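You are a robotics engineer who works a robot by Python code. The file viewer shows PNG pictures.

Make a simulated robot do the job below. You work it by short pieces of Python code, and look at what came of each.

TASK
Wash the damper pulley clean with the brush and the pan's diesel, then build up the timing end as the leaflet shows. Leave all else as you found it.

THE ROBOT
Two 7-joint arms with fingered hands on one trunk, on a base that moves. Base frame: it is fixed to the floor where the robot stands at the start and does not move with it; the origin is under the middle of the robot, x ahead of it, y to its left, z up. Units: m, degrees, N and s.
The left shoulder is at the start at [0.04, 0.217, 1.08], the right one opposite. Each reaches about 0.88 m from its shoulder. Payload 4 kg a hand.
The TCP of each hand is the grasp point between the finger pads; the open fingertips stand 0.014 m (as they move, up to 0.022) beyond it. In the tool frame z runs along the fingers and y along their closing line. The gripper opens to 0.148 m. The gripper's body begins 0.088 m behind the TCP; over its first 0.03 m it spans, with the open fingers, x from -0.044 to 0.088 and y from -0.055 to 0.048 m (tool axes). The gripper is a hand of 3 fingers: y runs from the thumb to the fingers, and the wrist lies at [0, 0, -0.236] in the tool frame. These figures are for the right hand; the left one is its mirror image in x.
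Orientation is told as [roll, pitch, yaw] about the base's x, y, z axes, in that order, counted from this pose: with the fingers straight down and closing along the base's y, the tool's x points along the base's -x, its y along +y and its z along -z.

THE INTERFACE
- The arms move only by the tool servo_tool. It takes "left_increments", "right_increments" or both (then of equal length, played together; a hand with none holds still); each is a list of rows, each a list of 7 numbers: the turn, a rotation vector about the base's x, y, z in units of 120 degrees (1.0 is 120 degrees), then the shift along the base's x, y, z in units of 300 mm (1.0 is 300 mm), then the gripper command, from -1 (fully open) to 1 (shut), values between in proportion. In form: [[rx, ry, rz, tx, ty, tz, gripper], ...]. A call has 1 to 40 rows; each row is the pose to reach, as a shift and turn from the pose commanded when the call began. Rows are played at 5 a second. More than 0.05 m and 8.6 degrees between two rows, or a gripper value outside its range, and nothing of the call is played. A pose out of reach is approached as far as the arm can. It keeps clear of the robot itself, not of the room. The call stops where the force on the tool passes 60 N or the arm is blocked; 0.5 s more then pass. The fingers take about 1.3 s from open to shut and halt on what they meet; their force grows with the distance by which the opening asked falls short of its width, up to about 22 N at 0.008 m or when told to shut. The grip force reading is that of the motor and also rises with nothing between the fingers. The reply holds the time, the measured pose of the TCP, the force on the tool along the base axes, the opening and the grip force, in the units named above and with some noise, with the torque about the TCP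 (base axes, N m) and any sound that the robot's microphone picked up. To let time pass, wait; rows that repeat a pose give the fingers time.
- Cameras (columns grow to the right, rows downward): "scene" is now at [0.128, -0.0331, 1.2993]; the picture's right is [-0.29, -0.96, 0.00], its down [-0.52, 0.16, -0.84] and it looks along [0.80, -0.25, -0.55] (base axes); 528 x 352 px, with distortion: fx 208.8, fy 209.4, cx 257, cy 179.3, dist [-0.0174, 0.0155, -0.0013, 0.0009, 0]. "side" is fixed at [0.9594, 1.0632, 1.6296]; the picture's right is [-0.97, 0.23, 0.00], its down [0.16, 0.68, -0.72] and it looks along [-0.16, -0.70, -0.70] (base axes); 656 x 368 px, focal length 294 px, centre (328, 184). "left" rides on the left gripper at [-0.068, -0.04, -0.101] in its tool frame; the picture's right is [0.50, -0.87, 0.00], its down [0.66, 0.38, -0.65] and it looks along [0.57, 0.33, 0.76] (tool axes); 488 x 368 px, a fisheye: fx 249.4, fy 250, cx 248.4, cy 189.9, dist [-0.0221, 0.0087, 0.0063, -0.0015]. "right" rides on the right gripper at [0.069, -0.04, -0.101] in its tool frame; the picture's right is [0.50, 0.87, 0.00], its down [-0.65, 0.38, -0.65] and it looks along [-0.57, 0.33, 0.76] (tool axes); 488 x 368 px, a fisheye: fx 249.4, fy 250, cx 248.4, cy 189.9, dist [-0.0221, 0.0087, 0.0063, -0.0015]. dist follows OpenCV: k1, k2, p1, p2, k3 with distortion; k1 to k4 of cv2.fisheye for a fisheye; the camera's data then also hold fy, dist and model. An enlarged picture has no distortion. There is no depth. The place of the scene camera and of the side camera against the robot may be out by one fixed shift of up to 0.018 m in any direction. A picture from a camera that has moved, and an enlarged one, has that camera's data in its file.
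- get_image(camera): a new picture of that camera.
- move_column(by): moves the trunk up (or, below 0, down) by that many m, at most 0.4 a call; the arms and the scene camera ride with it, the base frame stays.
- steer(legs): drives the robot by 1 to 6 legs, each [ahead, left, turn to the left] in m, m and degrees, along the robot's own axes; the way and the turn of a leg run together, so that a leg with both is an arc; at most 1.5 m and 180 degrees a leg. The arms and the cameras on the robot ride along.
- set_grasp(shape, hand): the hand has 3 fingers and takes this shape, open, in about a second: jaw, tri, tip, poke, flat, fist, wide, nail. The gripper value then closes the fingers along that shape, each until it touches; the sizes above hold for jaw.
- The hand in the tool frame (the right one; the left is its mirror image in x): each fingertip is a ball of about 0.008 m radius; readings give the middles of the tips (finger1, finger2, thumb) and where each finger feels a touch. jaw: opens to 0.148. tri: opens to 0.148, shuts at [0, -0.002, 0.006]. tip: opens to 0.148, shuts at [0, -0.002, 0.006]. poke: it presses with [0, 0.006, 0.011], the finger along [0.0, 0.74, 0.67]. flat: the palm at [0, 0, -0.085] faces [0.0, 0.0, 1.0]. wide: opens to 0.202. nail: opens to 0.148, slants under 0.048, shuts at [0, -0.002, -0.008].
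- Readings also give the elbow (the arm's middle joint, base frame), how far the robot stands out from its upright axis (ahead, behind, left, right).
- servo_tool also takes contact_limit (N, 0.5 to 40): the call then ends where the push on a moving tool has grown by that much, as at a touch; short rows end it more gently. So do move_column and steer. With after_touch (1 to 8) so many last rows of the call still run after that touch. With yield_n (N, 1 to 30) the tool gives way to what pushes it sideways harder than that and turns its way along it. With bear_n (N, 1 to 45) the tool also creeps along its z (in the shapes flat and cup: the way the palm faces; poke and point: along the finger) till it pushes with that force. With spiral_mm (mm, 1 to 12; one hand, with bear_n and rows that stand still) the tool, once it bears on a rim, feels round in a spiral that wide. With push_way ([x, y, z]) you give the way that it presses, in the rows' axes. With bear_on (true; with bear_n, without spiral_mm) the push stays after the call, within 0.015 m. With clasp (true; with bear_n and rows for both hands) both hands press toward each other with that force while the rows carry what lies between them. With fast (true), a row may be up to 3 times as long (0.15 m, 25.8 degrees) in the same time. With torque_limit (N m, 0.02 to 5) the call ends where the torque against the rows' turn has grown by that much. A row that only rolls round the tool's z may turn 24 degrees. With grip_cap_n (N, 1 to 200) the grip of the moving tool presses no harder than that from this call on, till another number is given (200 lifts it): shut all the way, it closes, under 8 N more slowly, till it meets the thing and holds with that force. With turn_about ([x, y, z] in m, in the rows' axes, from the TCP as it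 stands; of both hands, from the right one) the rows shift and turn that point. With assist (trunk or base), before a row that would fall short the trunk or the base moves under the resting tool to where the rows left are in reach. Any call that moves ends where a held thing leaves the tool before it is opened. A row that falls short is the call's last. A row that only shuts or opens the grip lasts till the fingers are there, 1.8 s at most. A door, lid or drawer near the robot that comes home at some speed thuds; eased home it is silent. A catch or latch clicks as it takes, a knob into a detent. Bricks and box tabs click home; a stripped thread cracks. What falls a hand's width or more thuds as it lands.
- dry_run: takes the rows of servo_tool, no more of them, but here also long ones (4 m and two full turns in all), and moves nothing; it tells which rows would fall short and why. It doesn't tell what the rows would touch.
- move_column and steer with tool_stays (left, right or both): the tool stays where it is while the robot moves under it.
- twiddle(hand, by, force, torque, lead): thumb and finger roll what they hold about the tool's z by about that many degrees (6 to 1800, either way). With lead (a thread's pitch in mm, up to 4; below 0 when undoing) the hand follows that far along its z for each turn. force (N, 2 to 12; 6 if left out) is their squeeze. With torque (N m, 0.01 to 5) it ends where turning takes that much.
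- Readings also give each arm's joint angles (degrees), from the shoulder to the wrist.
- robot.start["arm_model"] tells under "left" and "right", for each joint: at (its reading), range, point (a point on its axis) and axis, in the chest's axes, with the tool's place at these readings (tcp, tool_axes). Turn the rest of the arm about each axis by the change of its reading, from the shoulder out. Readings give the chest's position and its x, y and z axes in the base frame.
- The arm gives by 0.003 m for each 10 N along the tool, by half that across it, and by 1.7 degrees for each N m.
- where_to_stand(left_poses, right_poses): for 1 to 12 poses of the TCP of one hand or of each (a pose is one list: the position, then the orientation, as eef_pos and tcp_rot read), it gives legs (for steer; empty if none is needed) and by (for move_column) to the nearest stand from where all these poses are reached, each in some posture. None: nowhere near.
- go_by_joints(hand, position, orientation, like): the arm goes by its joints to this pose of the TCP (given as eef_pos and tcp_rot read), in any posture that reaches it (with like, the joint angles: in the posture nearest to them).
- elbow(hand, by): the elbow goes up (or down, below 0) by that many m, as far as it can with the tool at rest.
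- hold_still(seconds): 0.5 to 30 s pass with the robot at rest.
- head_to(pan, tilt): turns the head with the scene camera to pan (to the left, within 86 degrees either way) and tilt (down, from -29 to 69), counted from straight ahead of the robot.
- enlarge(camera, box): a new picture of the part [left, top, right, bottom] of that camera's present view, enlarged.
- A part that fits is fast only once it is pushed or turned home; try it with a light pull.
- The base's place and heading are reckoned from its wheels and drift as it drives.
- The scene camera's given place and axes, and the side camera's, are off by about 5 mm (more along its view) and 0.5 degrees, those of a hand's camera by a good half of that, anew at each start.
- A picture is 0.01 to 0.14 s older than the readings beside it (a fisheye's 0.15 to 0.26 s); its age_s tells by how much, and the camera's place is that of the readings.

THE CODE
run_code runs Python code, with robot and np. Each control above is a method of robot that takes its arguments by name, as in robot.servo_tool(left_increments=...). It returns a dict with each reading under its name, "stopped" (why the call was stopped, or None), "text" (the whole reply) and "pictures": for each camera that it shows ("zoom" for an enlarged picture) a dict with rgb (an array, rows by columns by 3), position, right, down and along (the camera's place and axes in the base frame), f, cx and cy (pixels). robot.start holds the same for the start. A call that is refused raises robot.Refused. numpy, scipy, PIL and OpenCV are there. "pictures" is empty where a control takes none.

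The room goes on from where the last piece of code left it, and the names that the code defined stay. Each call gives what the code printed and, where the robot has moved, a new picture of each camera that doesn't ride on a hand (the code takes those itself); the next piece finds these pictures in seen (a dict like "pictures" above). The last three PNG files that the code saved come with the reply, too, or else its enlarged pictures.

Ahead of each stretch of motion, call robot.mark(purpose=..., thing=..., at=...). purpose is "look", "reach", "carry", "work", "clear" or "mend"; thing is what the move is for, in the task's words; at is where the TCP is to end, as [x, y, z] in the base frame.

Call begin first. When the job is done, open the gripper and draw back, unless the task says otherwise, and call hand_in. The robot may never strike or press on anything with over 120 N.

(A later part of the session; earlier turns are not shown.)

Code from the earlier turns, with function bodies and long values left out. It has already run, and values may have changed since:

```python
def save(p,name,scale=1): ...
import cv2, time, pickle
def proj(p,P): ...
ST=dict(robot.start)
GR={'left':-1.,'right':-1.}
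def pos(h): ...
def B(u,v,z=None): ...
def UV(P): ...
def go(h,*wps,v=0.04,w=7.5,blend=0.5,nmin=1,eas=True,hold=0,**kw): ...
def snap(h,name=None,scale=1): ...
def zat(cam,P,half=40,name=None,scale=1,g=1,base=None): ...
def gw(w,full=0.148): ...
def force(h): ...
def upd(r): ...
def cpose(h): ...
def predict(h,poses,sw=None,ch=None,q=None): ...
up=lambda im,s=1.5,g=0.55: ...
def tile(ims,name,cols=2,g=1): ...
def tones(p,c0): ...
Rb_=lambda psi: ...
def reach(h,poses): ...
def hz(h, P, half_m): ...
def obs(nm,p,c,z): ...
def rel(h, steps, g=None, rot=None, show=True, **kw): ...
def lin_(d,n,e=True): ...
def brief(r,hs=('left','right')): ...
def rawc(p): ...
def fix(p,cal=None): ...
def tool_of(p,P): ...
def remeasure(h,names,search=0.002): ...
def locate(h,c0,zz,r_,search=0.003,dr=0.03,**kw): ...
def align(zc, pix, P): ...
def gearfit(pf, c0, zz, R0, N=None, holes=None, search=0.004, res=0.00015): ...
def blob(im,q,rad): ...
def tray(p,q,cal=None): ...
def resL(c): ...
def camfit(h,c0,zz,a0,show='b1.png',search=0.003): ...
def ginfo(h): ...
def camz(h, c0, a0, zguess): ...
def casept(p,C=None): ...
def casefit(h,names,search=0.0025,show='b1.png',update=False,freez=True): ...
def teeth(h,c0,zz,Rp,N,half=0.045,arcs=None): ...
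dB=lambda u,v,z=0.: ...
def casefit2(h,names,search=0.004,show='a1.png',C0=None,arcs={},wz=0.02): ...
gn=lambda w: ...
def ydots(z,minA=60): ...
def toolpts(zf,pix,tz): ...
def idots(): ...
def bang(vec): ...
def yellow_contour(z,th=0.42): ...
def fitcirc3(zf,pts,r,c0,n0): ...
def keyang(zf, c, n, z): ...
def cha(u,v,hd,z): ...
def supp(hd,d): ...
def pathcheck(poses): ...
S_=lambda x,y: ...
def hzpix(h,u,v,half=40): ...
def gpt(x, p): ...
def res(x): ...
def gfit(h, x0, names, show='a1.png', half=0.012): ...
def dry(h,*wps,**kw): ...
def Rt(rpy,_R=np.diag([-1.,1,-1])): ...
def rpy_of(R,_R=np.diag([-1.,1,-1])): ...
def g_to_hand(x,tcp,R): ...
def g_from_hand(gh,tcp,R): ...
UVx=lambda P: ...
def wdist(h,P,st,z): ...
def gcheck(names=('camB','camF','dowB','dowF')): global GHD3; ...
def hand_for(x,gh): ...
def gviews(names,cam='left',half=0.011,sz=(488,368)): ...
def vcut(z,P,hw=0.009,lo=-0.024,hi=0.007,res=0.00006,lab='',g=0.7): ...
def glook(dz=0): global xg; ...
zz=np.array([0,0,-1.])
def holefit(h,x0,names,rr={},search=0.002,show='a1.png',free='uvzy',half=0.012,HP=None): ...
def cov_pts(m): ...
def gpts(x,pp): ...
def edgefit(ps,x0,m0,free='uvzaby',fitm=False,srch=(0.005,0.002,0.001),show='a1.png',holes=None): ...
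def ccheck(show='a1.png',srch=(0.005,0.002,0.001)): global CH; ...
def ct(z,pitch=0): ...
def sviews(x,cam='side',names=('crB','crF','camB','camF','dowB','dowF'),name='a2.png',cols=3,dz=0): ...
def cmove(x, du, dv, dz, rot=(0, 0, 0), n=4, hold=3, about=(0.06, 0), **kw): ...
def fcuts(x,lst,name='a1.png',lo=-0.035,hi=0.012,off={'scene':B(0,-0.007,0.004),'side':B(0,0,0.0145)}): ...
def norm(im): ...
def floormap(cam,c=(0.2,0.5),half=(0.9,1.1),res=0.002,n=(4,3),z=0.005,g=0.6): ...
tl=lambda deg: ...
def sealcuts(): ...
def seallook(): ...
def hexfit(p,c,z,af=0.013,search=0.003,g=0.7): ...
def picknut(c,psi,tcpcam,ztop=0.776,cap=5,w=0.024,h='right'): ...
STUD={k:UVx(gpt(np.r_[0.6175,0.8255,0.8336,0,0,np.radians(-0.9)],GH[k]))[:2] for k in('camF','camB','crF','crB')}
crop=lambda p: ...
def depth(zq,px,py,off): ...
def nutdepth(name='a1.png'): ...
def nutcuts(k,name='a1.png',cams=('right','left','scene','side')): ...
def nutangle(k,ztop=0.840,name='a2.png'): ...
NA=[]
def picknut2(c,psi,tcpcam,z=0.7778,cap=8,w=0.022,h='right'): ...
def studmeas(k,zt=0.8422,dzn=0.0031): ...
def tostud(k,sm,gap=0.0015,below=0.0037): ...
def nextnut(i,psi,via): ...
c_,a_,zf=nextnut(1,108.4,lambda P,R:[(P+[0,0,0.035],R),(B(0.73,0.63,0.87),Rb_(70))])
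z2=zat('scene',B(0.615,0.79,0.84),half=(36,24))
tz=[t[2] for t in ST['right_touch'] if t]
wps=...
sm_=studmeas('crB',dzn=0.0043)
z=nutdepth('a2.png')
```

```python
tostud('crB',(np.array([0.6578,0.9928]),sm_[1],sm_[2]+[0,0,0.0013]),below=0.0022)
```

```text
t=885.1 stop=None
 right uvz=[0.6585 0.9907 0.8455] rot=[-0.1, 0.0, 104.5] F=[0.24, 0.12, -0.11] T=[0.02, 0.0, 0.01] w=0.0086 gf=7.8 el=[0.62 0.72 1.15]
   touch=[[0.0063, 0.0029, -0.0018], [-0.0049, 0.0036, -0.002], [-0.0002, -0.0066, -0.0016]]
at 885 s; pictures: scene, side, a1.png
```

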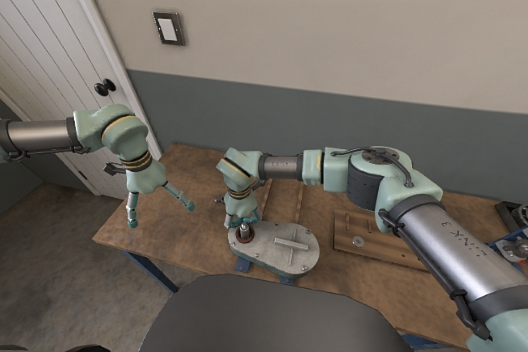

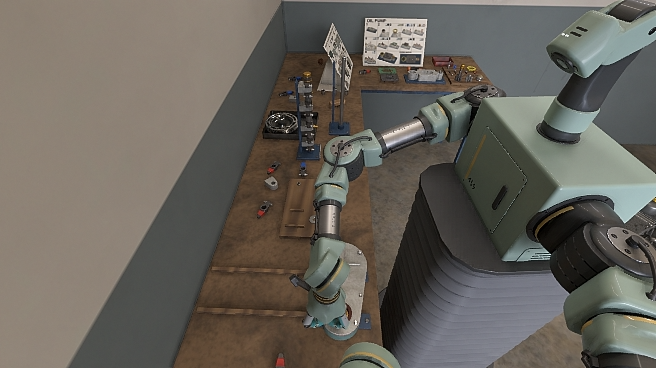

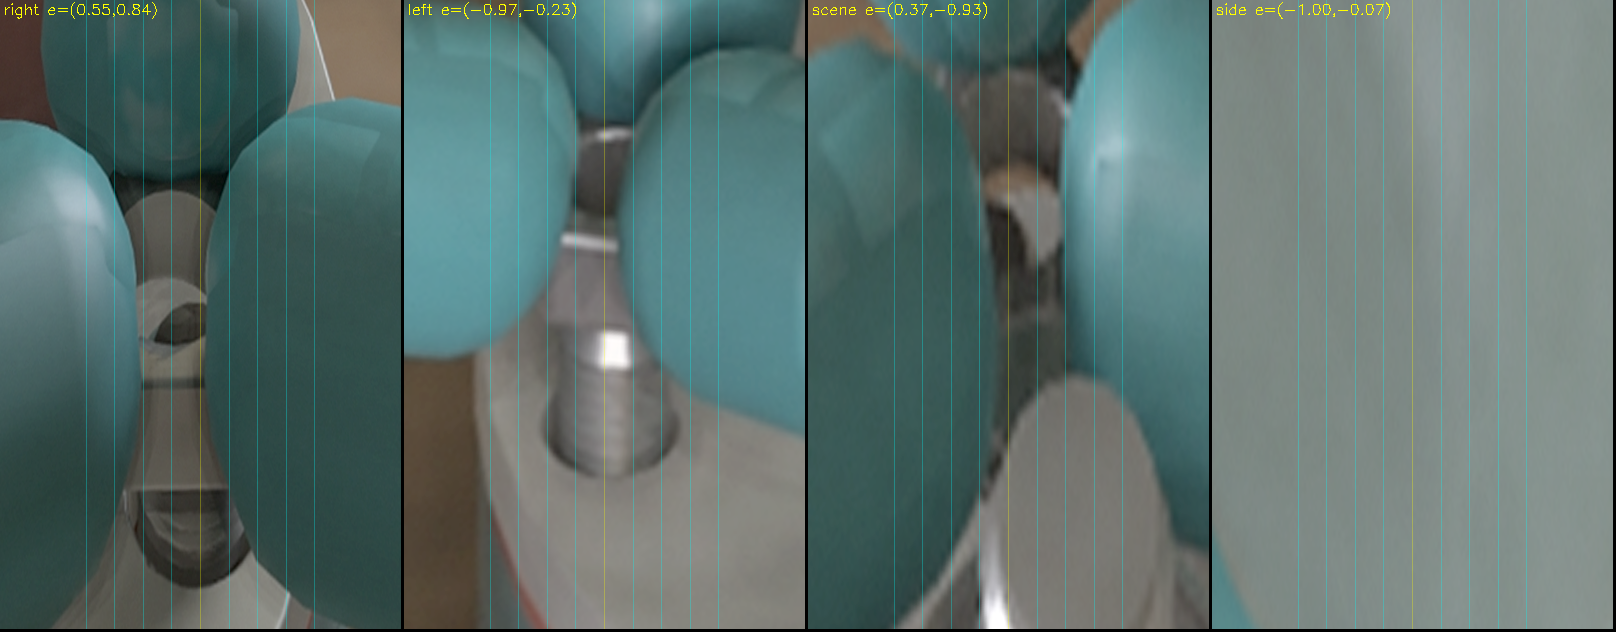

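```python
def seatnut(k,du,dv,n=8):
    d=B(du,dv,0)
    r=rel('right',[d*0.7,d,d]+[d+zz*s for s in np.arange(1,n+1)*0.001],contact_limit=3.5)
    r=rel('right',[zz*0]*2,show=False); print(UV(pos('right')),force('right'),ST['right_touch'])
    nutcuts(k)
seatnut('crB',-0.0003,0.002,7)
```

```text
t=887.8 stop=stopped in row 10 (right hand): the force on the tool changed by as much as
 right uvz=[0.6572 0.9934 0.841 ] rot=[-0.1, 0.0, 104.5] F=[-0.4, -1.6, 1.5] T=[0.01, -0.01, 0.05] w=0.0078 gf=8.0 el=[0.62 0.72 1.15]
   touch=[[0.0062, 0.0022, -0.0023], [-0.0049, 0.003, -0.0026], [0.0003, -0.0068, -0.0011]]
[0.6572 0.9934 0.841 ] [ 0.4  -1.73  1.58] [[0.0053, 0.0028, -0.002], [-0.0048, 0.0037, -0.0032], [0.0004, -0.0065, -0.0011]]
at 888 s; pictures: scene, side, a1.png
```

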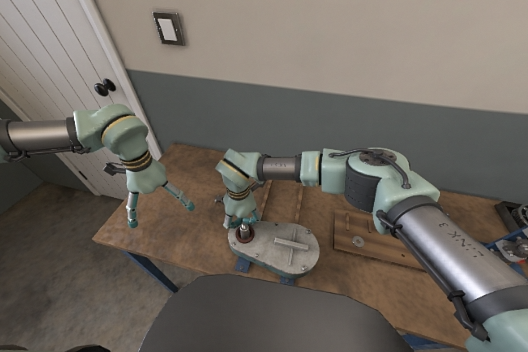

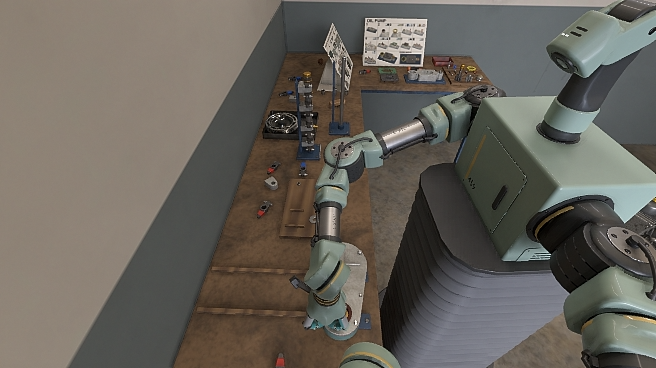

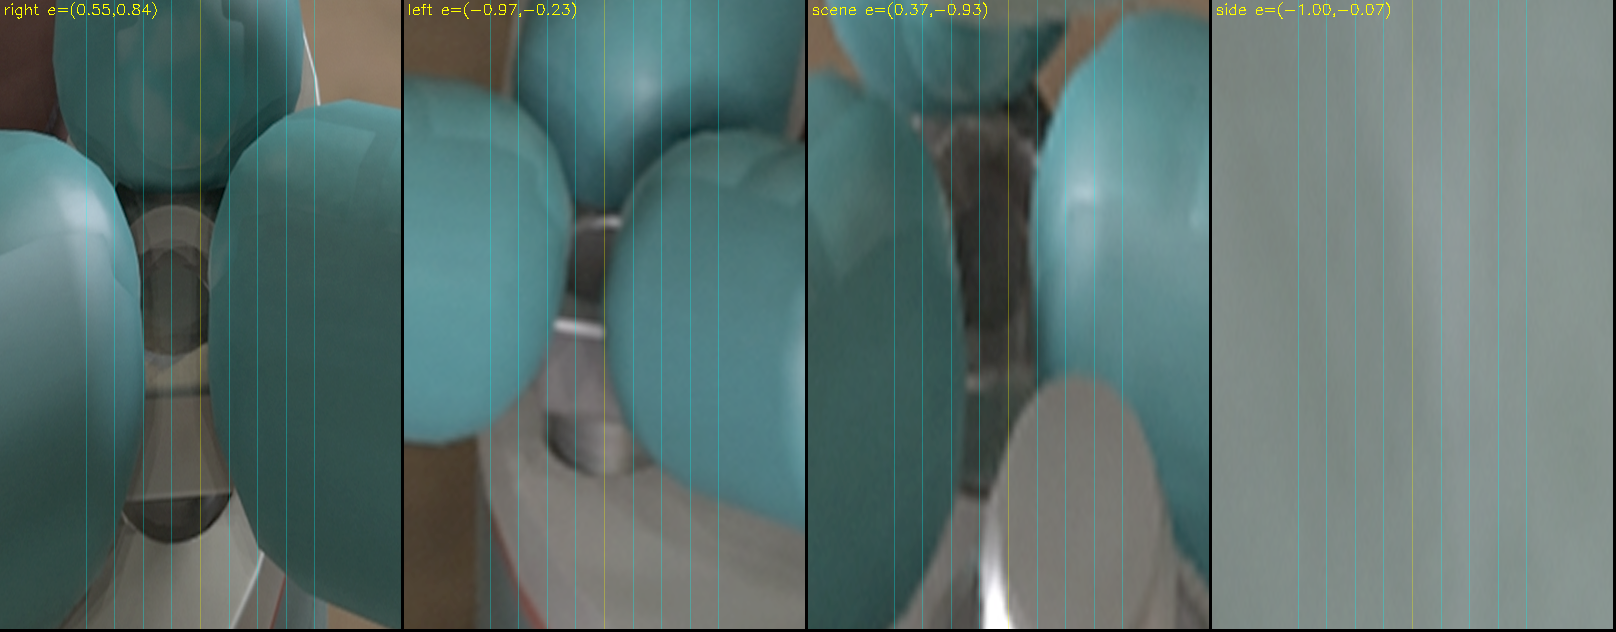

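```python
c_,a_,zf=nextnut(2,28,lambda P,R:[(P+B(0.004,0.002,0.035),R),(B(0.72,0.96,0.90),Rb_(112)),(B(0.76,0.62,0.87),Rb_(55))])
picknut2(c_,(a_+90-28+30)%60-30+28,zf['tcp'],z=0.7771)
z=nutdepth()
```

```text
t=894.6 stop=None
 right uvz=[0.7859 0.4334 0.8121] rot=[-0.2, 0.0, 12.6] F=[0.08, -0.19, -0.08] T=[0.03, 0.03, 0.01] w=0.0222 gf=0.0 el=[0.53 0.36 1.15]
[0.7845 0.4353] 57.98337556499828 [0.785  0.4341 0.8132]
t=897.3 stop=None
 right uvz=[0.7857 0.4353 0.7792] rot=[-0.2, 0.0, 12.6] F=[-0.06, -0.39, 0.92] T=[-0.01, 0.0, 0.02] w=0.0096 gf=5.2 el=[0.53 0.38 1.13]
   touch=[[0.0062, 0.0038, -0.0046], [-0.006, 0.003, -0.0044], [-0.0001, -0.005, -0.004]]
[[0.0116, 0.006, -0.0094], [-0.0103, 0.0054, -0.0102], [-0.0003, -0.0109, -0.0085]]
t=898.6 stop=None
 right uvz=[0.7838 0.4345 0.7873] rot=[-0.2, 0.1, 12.6] F=[0.19, -0.13, -0.17] T=[-0.02, 0.01, 0.0] w=0.0088 gf=8.0 el=[0.53 0.37 1.13]
   touch=[[0.0059, 0.0039, -0.0023], [-0.006, 0.004, -0.0018], [-0.0004, -0.0061, -0.0016]]
[[0.0116, 0.006, -0.0094], [-0.0103, 0.0054, -0.0102], [-0.0003, -0.0109, -0.0085]]
at 899 s; pictures: scene, side, a2.png, a1.png
```

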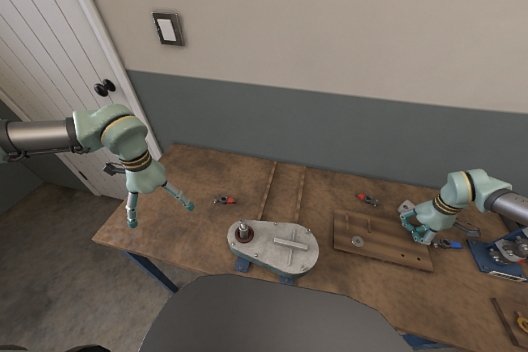

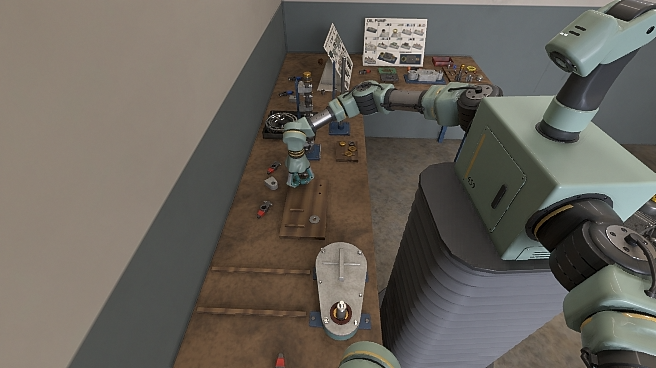

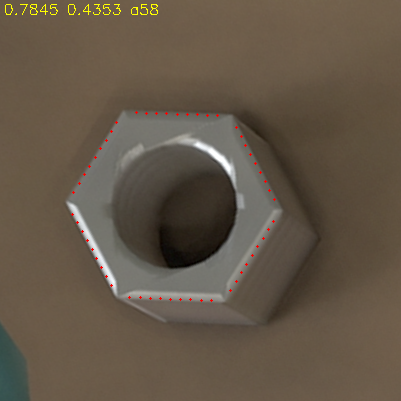

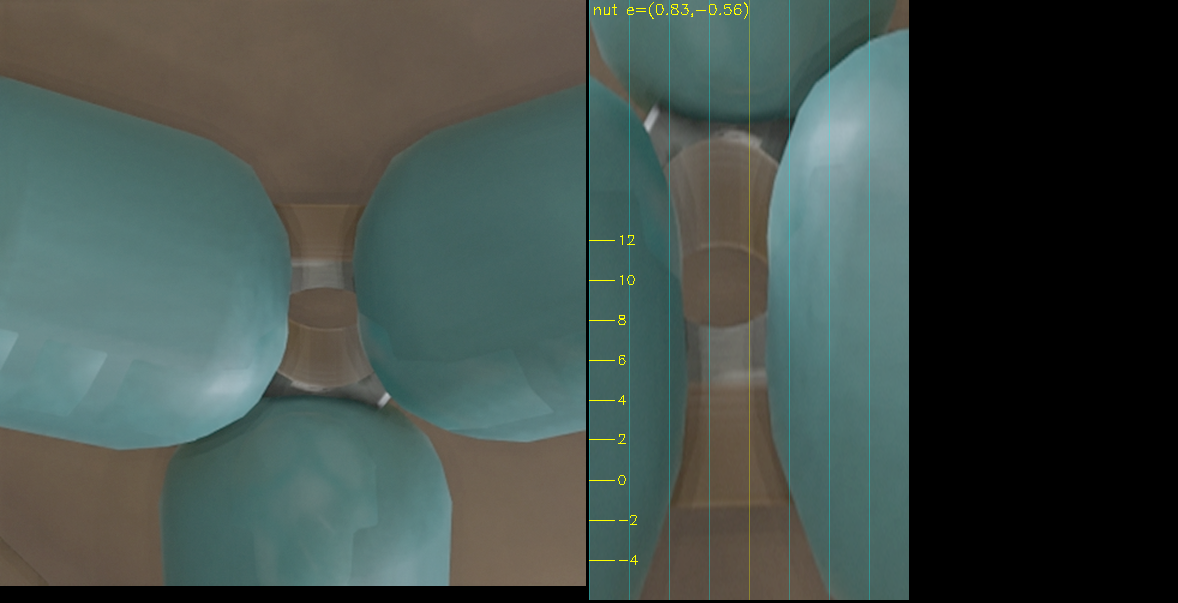

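```python
STUD['crF']=np.array([0.5815,0.9945])
robot.mark(purpose='carry',thing='small nut',at=[float(x) for x in B(*STUD['crF'],0.842)])
wps=[(B(0.765,0.52,0.815),Rb_(28),1.0),(B(0.66,0.72,0.875),Rb_(25),1.0),(B(0.59,0.90,0.916),Rb_(17),1.0),(B(0.577,0.996,0.916),Rb_(12),1.0),(B(*STUD['crF'],0.868),Rb_(12),1.0)]
q=predict('right',[(a,b) for a,b,_ in wps])
r=go('right',*wps,v=0.022,hold=4,blend=0.35)
sm_=studmeas('crF',dzn=0.0046); z=nutdepth('a2.png')
```

```text
[0.765 0.52  0.815] q [  71.   48.  -95.   81. -123.   82.   77.] err 0.000 sw 9 el [0.54 0.38 1.15] (np.float64(0.089), 'hand-bench')
[0.66  0.72  0.875] q [  82.   34. -105.  112. -130.   89.  123.] err 0.000 sw 9 el [0.6  0.46 1.19] (np.float64(0.149), 'hand-bench')
[0.59  0.9   0.916] q [  88.    6. -104.  109. -124.   92.  153.] err 0.000 sw 9 el [0.64 0.63 1.22] (np.float64(0.19), 'hand-bench')
[0.577 0.996 0.916] q [  88.   -9. -104.   93. -120.   92.  157.] err 0.000 sw 9 el [0.63 0.73 1.22] (np.float64(0.19), 'hand-bench')
[0.5815 0.9945 0.868 ] q [  83.  -10. -108.   90. -123.   87.  158.] err 0.000 sw 9 el [0.62 0.73 1.19] (np.float64(0.142), 'hand-bench')
t=906.8 stop=None
 right uvz=[0.5817 0.9947 0.8671] rot=[-0.1, 0.0, -3.3] F=[-0.01, -0.06, -0.11] T=[0.02, -0.01, 0.01] w=0.0087 gf=8.3 el=[0.6  0.71 1.11]
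   touch=[[0.006, 0.003, -0.0022], [-0.0059, 0.0042, -0.0024], [-0.001, -0.0064, -0.0019]]
stud [0.5816 0.9953] nut-tcp [-0.0005  0.0011] tool [ 0.0003  0.0012 -0.0046] tcp [0.5805 0.9969 0.8672] cmd [0.5815 0.9945 0.868 ]
at 907 s; pictures: scene, side, a1.png, a2.png
```

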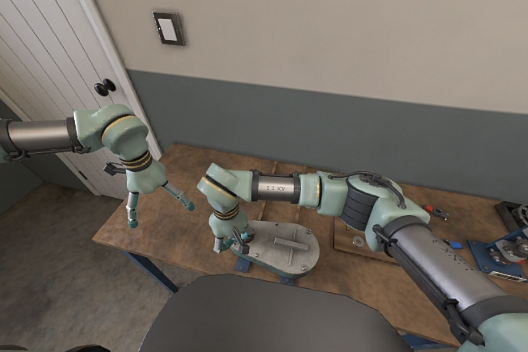

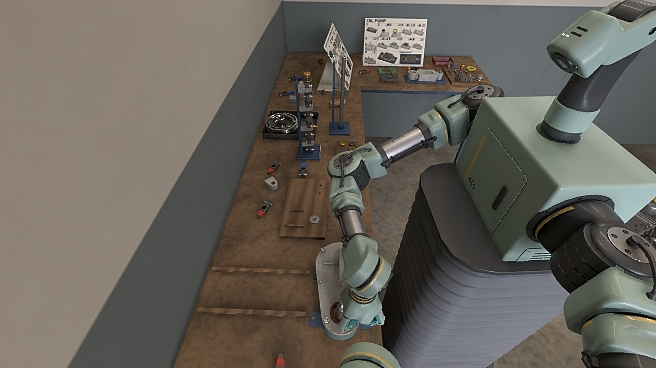

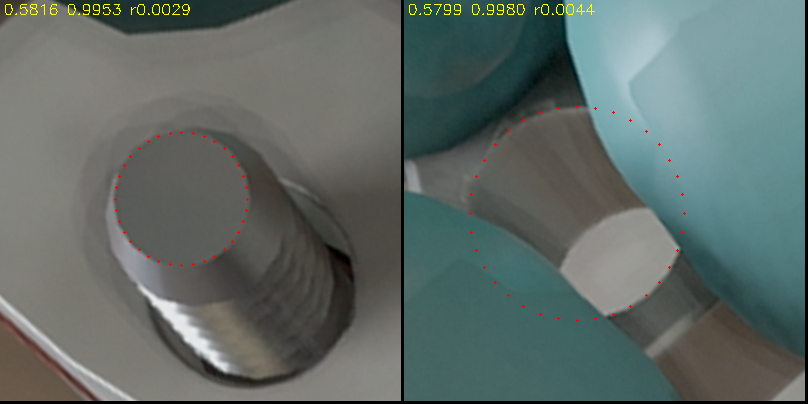

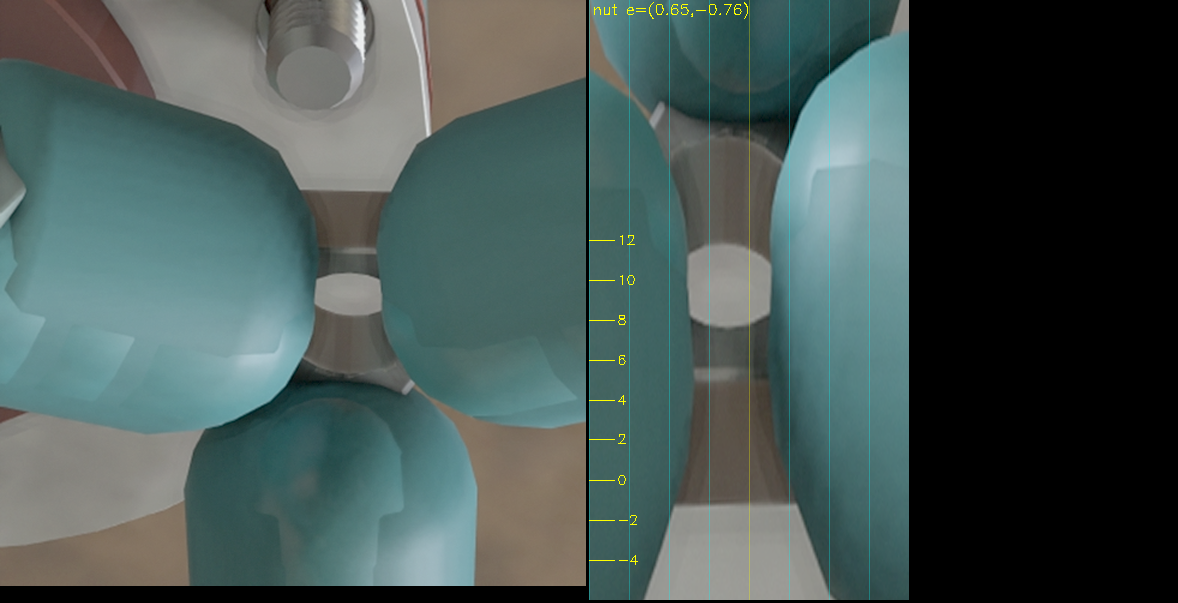

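```python
tostud('crF',(sm_[0],sm_[0]-0.8*(sm_[0]-sm_[1]),sm_[2]),below=0.0018)
```

```text
t=908.3 stop=None
 right uvz=[0.5822 0.9931 0.8463] rot=[-0.1, 0.0, -3.3] F=[0.27, 0.19, 0.16] T=[0.01, 0.02, 0.01] w=0.0087 gf=8.1 el=[0.6  0.71 1.09]
   touch=[[0.0058, 0.0023, -0.0015], [-0.006, 0.0035, -0.002], [-0.0009, -0.0057, -0.0016]]
at 908 s; pictures: scene, side, a1.png
```

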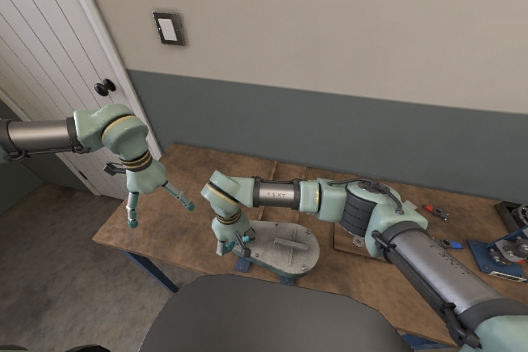

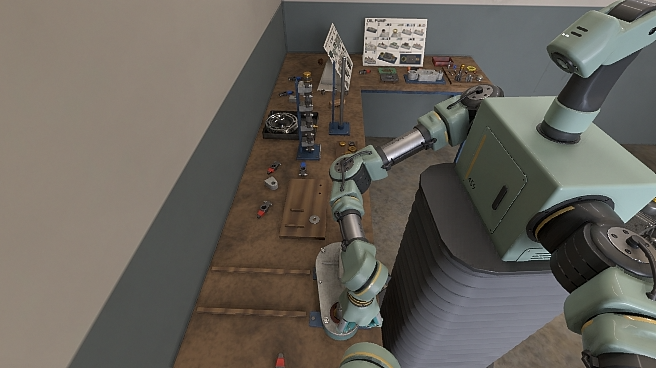

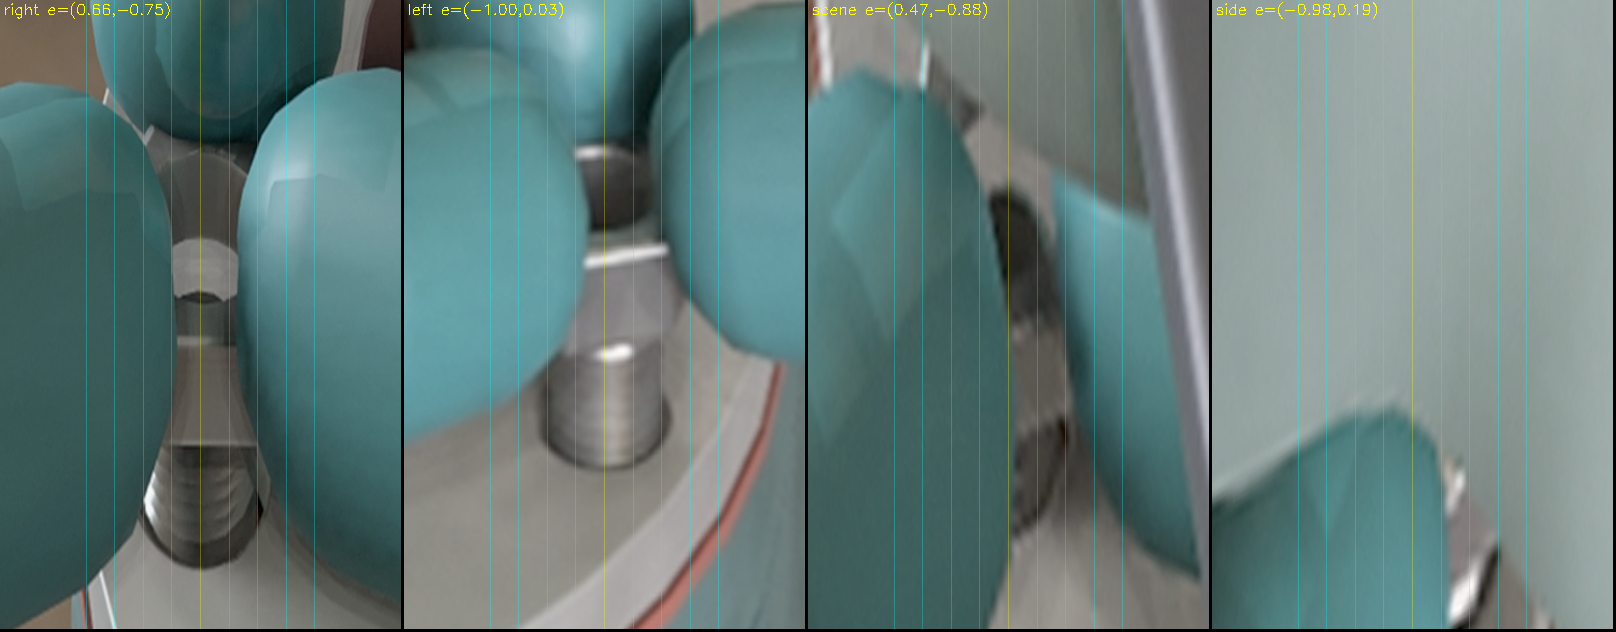

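```python
seatnut('crF',-0.0003,0.0002,8)
```

```text
t=911.0 stop=stopped in row 11 (right hand): the force on the tool changed by as much as
 right uvz=[0.5836 0.9928 0.8422] rot=[-0.1, 0.0, -3.3] F=[-1.5, 0.7, 1.2] T=[0.0, -0.01, 0.0] w=0.0089 gf=8.0 el=[0.6  0.72 1.09]
   touch=[[0.0059, 0.0042, -0.0024], [-0.0057, 0.0039, -0.0021], [-0.0007, -0.0058, -0.0011]]
[0.5836 0.9928 0.8422] [-0.67  0.85  0.84] [[0.0057, 0.0041, -0.0013], [-0.005, 0.0036, -0.002], [-0.0001, -0.0056, -0.0017]]
at 911 s; pictures: scene, side, a1.png
```

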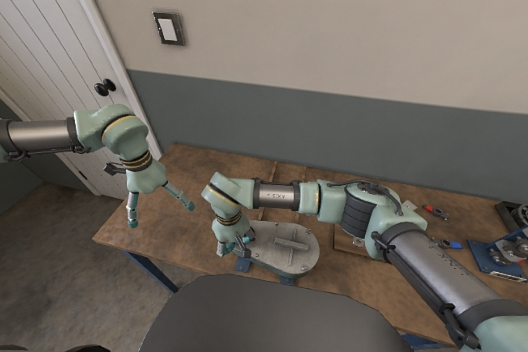

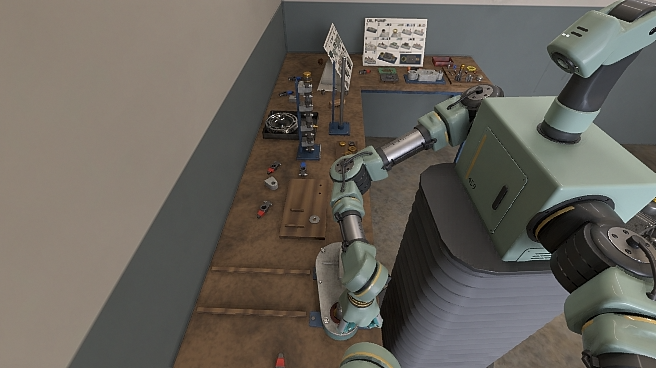

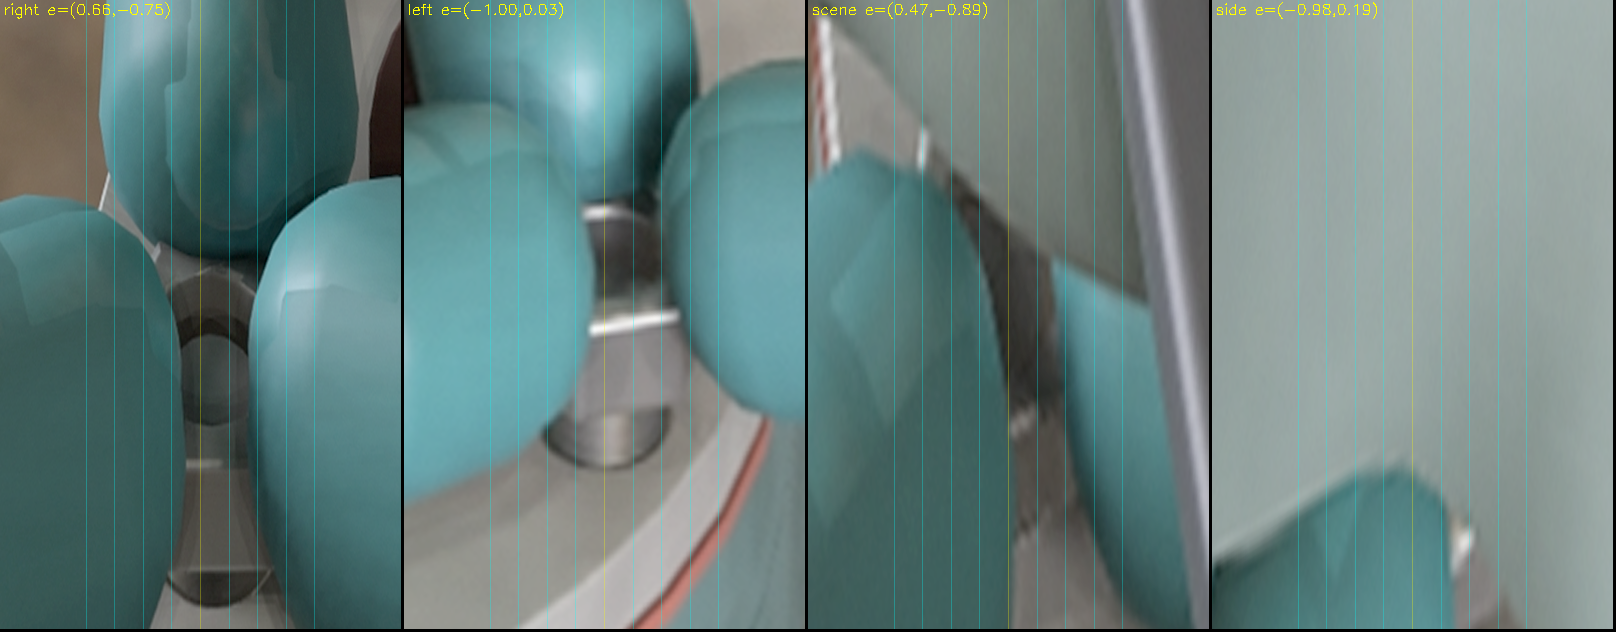

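```python
STUD['crF']=np.array([0.582,0.994])
robot.mark(purpose='reach',thing='small nut',at=[float(x) for x in B(*STUD['crF'],0.853)])
Pa,Ra=cpose('right')
r=rel('right',[zz*0],g=gn(0.022),show=False)
r=go('right',(Pa+B(-0.003,0.001,0.085),Ra,gn(0.04)),(B(0.575,0.995,0.938),Rb_(143),-1.0),v=0.04,w=8.5,blend=0.15)
r=upd(robot.set_grasp(shape='tip',hand='right')); GR['right']=-1
r=go('right',(B(0.580,0.995,0.925),Rb_(143),gw(0.03)),(B(*STUD['crF'],0.864),Rb_(143),gw(0.022)),v=0.025,hold=3,blend=0.2)
print(ST['right_fingertips'],ST['right_joint angles'])
nutcuts('crF'); z=hz('left',B(*STUD['crF'],0.87),0.09); z2=snap('right'); tile([up(z['rgb'],1.3,0.6),up(z2['rgb'],1.5,0.6)],'a2.png',2)
```

```text
t=917.1 stop=None
 right uvz=[0.5736 0.9958 0.9381] rot=[0.5, -0.1, 127.2] F=[-0.7, 0.0, -0.7] T=[0.01, 0.02, -0.01] w=0.1478 gf=0.1 el=[0.63 0.73 1.23]
t=920.8 stop=None
 right uvz=[0.5812 0.994  0.8628] rot=[-0.1, -0.1, 127.2] F=[0.05, -0.18, -0.05] T=[0.01, 0.02, 0.04] w=0.0212 gf=0.0 el=[0.62 0.73 1.18]
[[0.0086, 0.0046, 0.0036], [-0.0083, 0.0049, 0.0033], [-0.0002, -0.015, 0.0027]] [82.1, -9.2, -107.3, 90.3, -124.1, 87.9, 27.4]
at 921 s; pictures: scene, side, a1.png, a2.png
```

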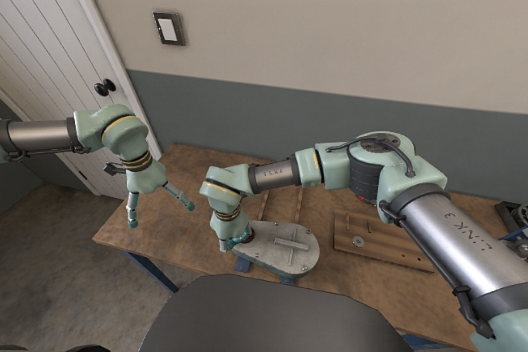

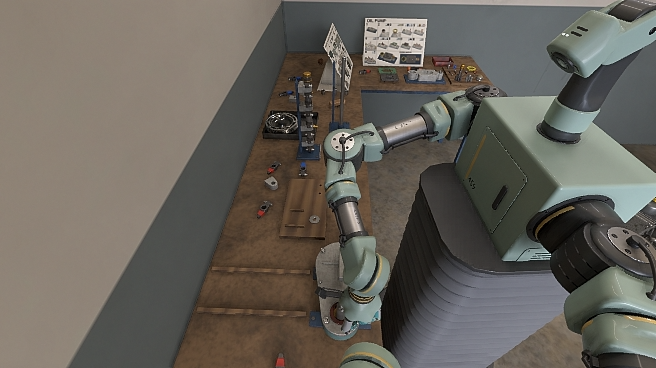

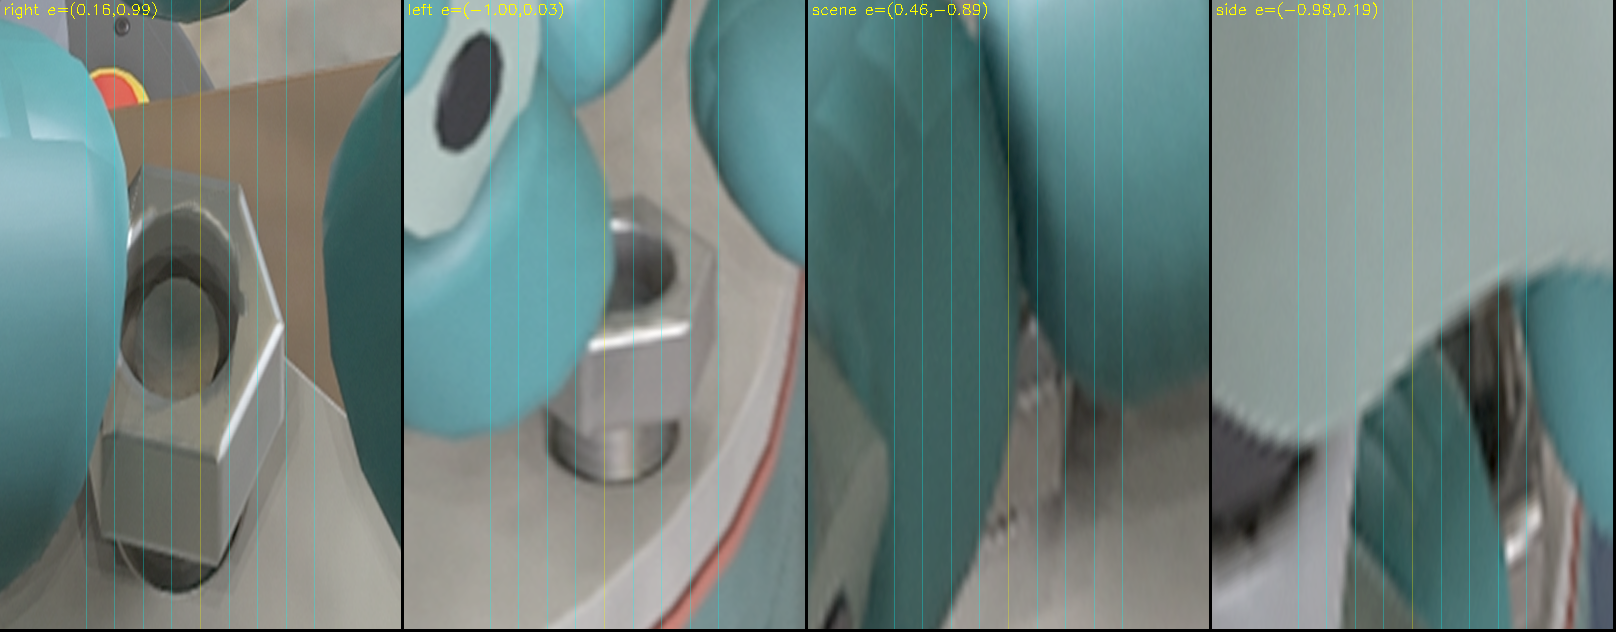

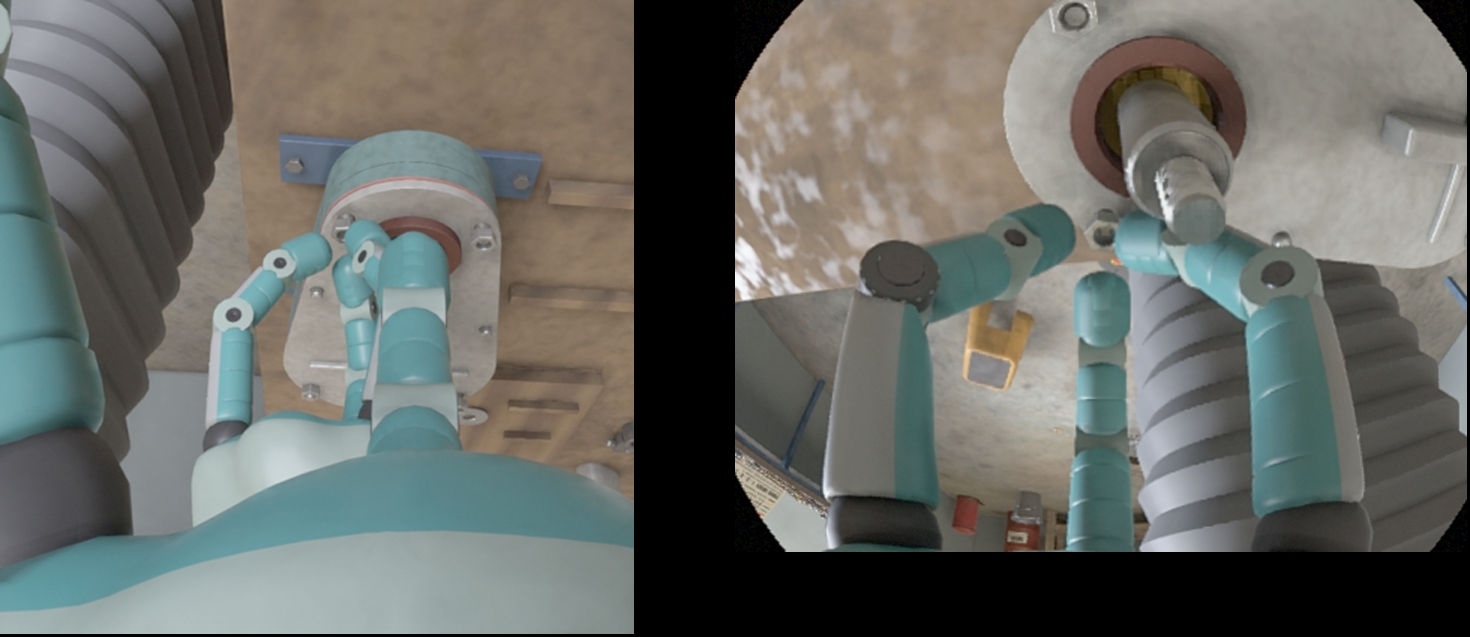

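```python
p=fix(snap('right')); print(ST['t'],ST['right_fingertips'],ST['right_gripper_width'],ST['right_shape'],ST['right_touch'],GR)
z=fix(hz('right',p['tcp']+[0,0,-0.006],0.025)); o=z['rgb'].copy()
for f in ST['right_fingertips']:
    q_=proj(z,z['tcp']+z['Rt']@np.array(f)); rr=0.008*z['f']/np.linalg.norm(z['tcp']+z['Rt']@np.array(f)-z['position']); cv2.circle(o,(int(q_[0]),int(q_[1])),int(rr),(255,255,0),1)
save(up(o,1.6,0.6),'a1.png')
```

```text
920.8 [[0.0086, 0.0046, 0.0036], [-0.0083, 0.0049, 0.0033], [-0.0002, -0.015, 0.0027]] 0.0212 tip None {'left': -1.0, 'right': 0.7027027027027026}
at 921 s; pictures: a1.png
```

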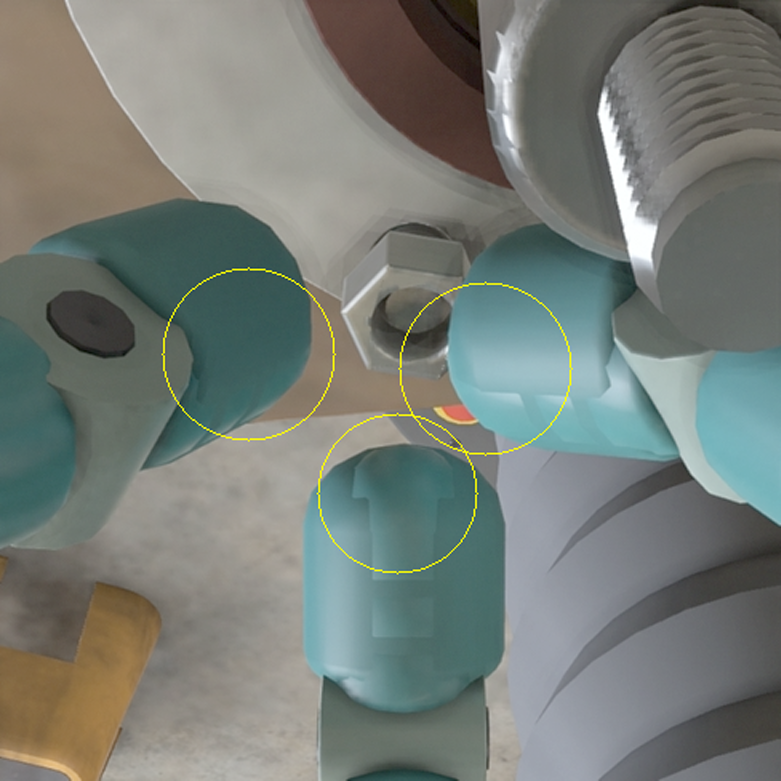

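```python
r=rel('right',[zz*0.002,zz*0.004,zz*0.004,zz*0.004,zz*0.004],contact_limit=3); print(ST['right_fingertips'])
p=fix(snap('right'))
z=fix(hz('right',p['tcp']+[0,0,-0.006],0.025)); o=z['rgb'].copy()
for f in ST['right_fingertips']:
    q_=proj(z,z['tcp']+z['Rt']@np.array(f)); rr=0.008*z['f']/np.linalg.norm(z['tcp']+z['Rt']@np.array(f)-z['position']); cv2.circle(o,(int(q_[0]),int(q_[1])),int(rr),(255,255,0),1)
save(up(o,1.6,0.6),'a1.png')
```

```text
t=922.0 stop=None
 right uvz=[0.5833 0.9948 0.8597] rot=[-0.1, -0.1, 127.2] F=[-0.18, -0.19, 0.1] T=[-0.02, 0.01, 0.0] w=0.0218 gf=0.2 el=[0.62 0.73 1.18]
[[0.0166, 0.0104, 0.007], [-0.0153, 0.0103, 0.0065], [0.0004, -0.019, 0.0064]]
at 922 s; pictures: scene, side, a1.png
```

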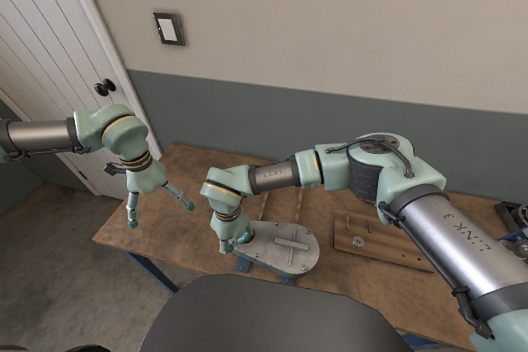

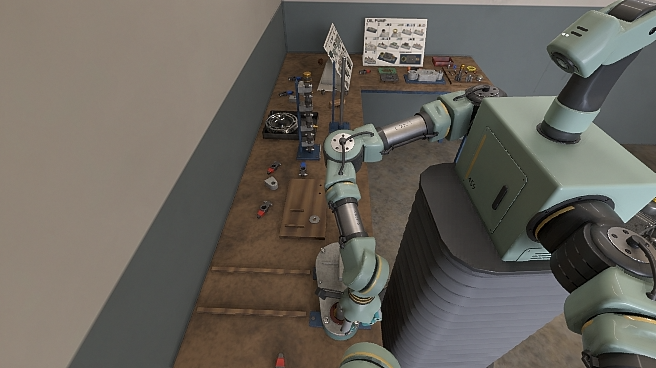

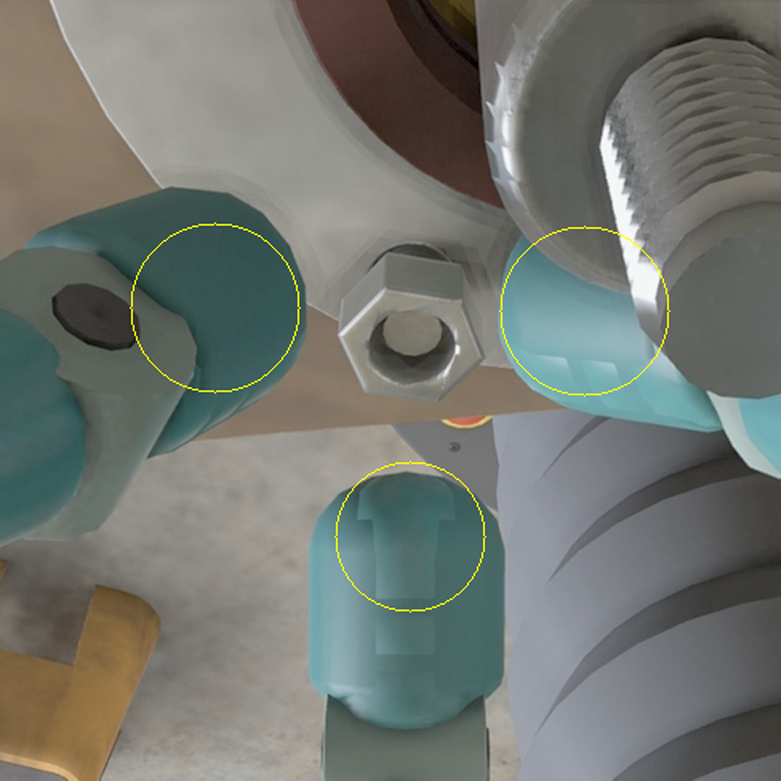

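```python
c_,a_,tc=nutangle('crF',0.8445,None)
d=B(*(c_-UVx(tc)[:2]),0); d[2]=0.8522-(tc[2]+pos('right')[2]+cpose('right')[0][2])/3
r=rel('right',[d*[1,1,0.3],d*[1,1,0.7],d,d],contact_limit=4,grip_cap_n=200)
robot.mark(purpose='work',thing='small nut',at=[float(x) for x in B(*STUD['crF'],0.852)])
def strokes(n,ang=48,wc=0.009,wo=0.018,dz=0.0,h='right',show=True,**kw):
    # n clockwise strokes of ang degrees; starts and ends open, at the anticlockwise end
    k=int(np.ceil(ang/24)); S=[];Rr=[];G=[]
    for i in range(n):
        z_=zz*dz*(i+1)/n
        for a,w_ in [(0,wc)]+[(-ang*(j+1)/k,wc) for j in range(k)]+[(-ang,wc),(-ang,wo)]+[(-ang*(1-(j+1)/k),wo) for j in range(k)]+[(0,wo)]:
            S.append(zz*dz*(i+1)/n if len(G)%(2*k+4)==2*k+3 else zz*dz*i/n); Rr.append([0,0,a]); G.append(gw(w_))
    return rel(h,S,g=G,rot=Rr,show=show,**kw)
r=strokes(1); nutangle('crF',0.8443); nutcuts('crF')
```

```text
nut [0.5806 0.9937] flats 41.9 tcp [0.5817 0.9947 0.8604]
t=923.1 stop=None
 right uvz=[0.5795 0.9936 0.8535] rot=[0.0, -0.1, 127.2] F=[-0.1, -0.8, 2.5] T=[-0.03, 0.03, 0.04] w=0.0219 gf=0.1 el=[0.62 0.73 1.17]
   touch=[[0.0202, 0.0064, 0.0128], None, None]
t=926.0 stop=None
 right uvz=[0.5786 0.9923 0.8525] rot=[0.1, -0.1, 127.5] F=[-0.8, 0.2, 0.4] T=[0.0, 0.02, -0.01] w=0.0169 gf=0.0 el=[0.62 0.73 1.17]
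   touch=[[0.0195, 0.0066, 0.0119], None, None]
nut [0.5798 0.9928] flats 13.9 tcp [0.579  0.9925 0.8531]
at 926 s; pictures: scene, side, a2.png, a1.png
```

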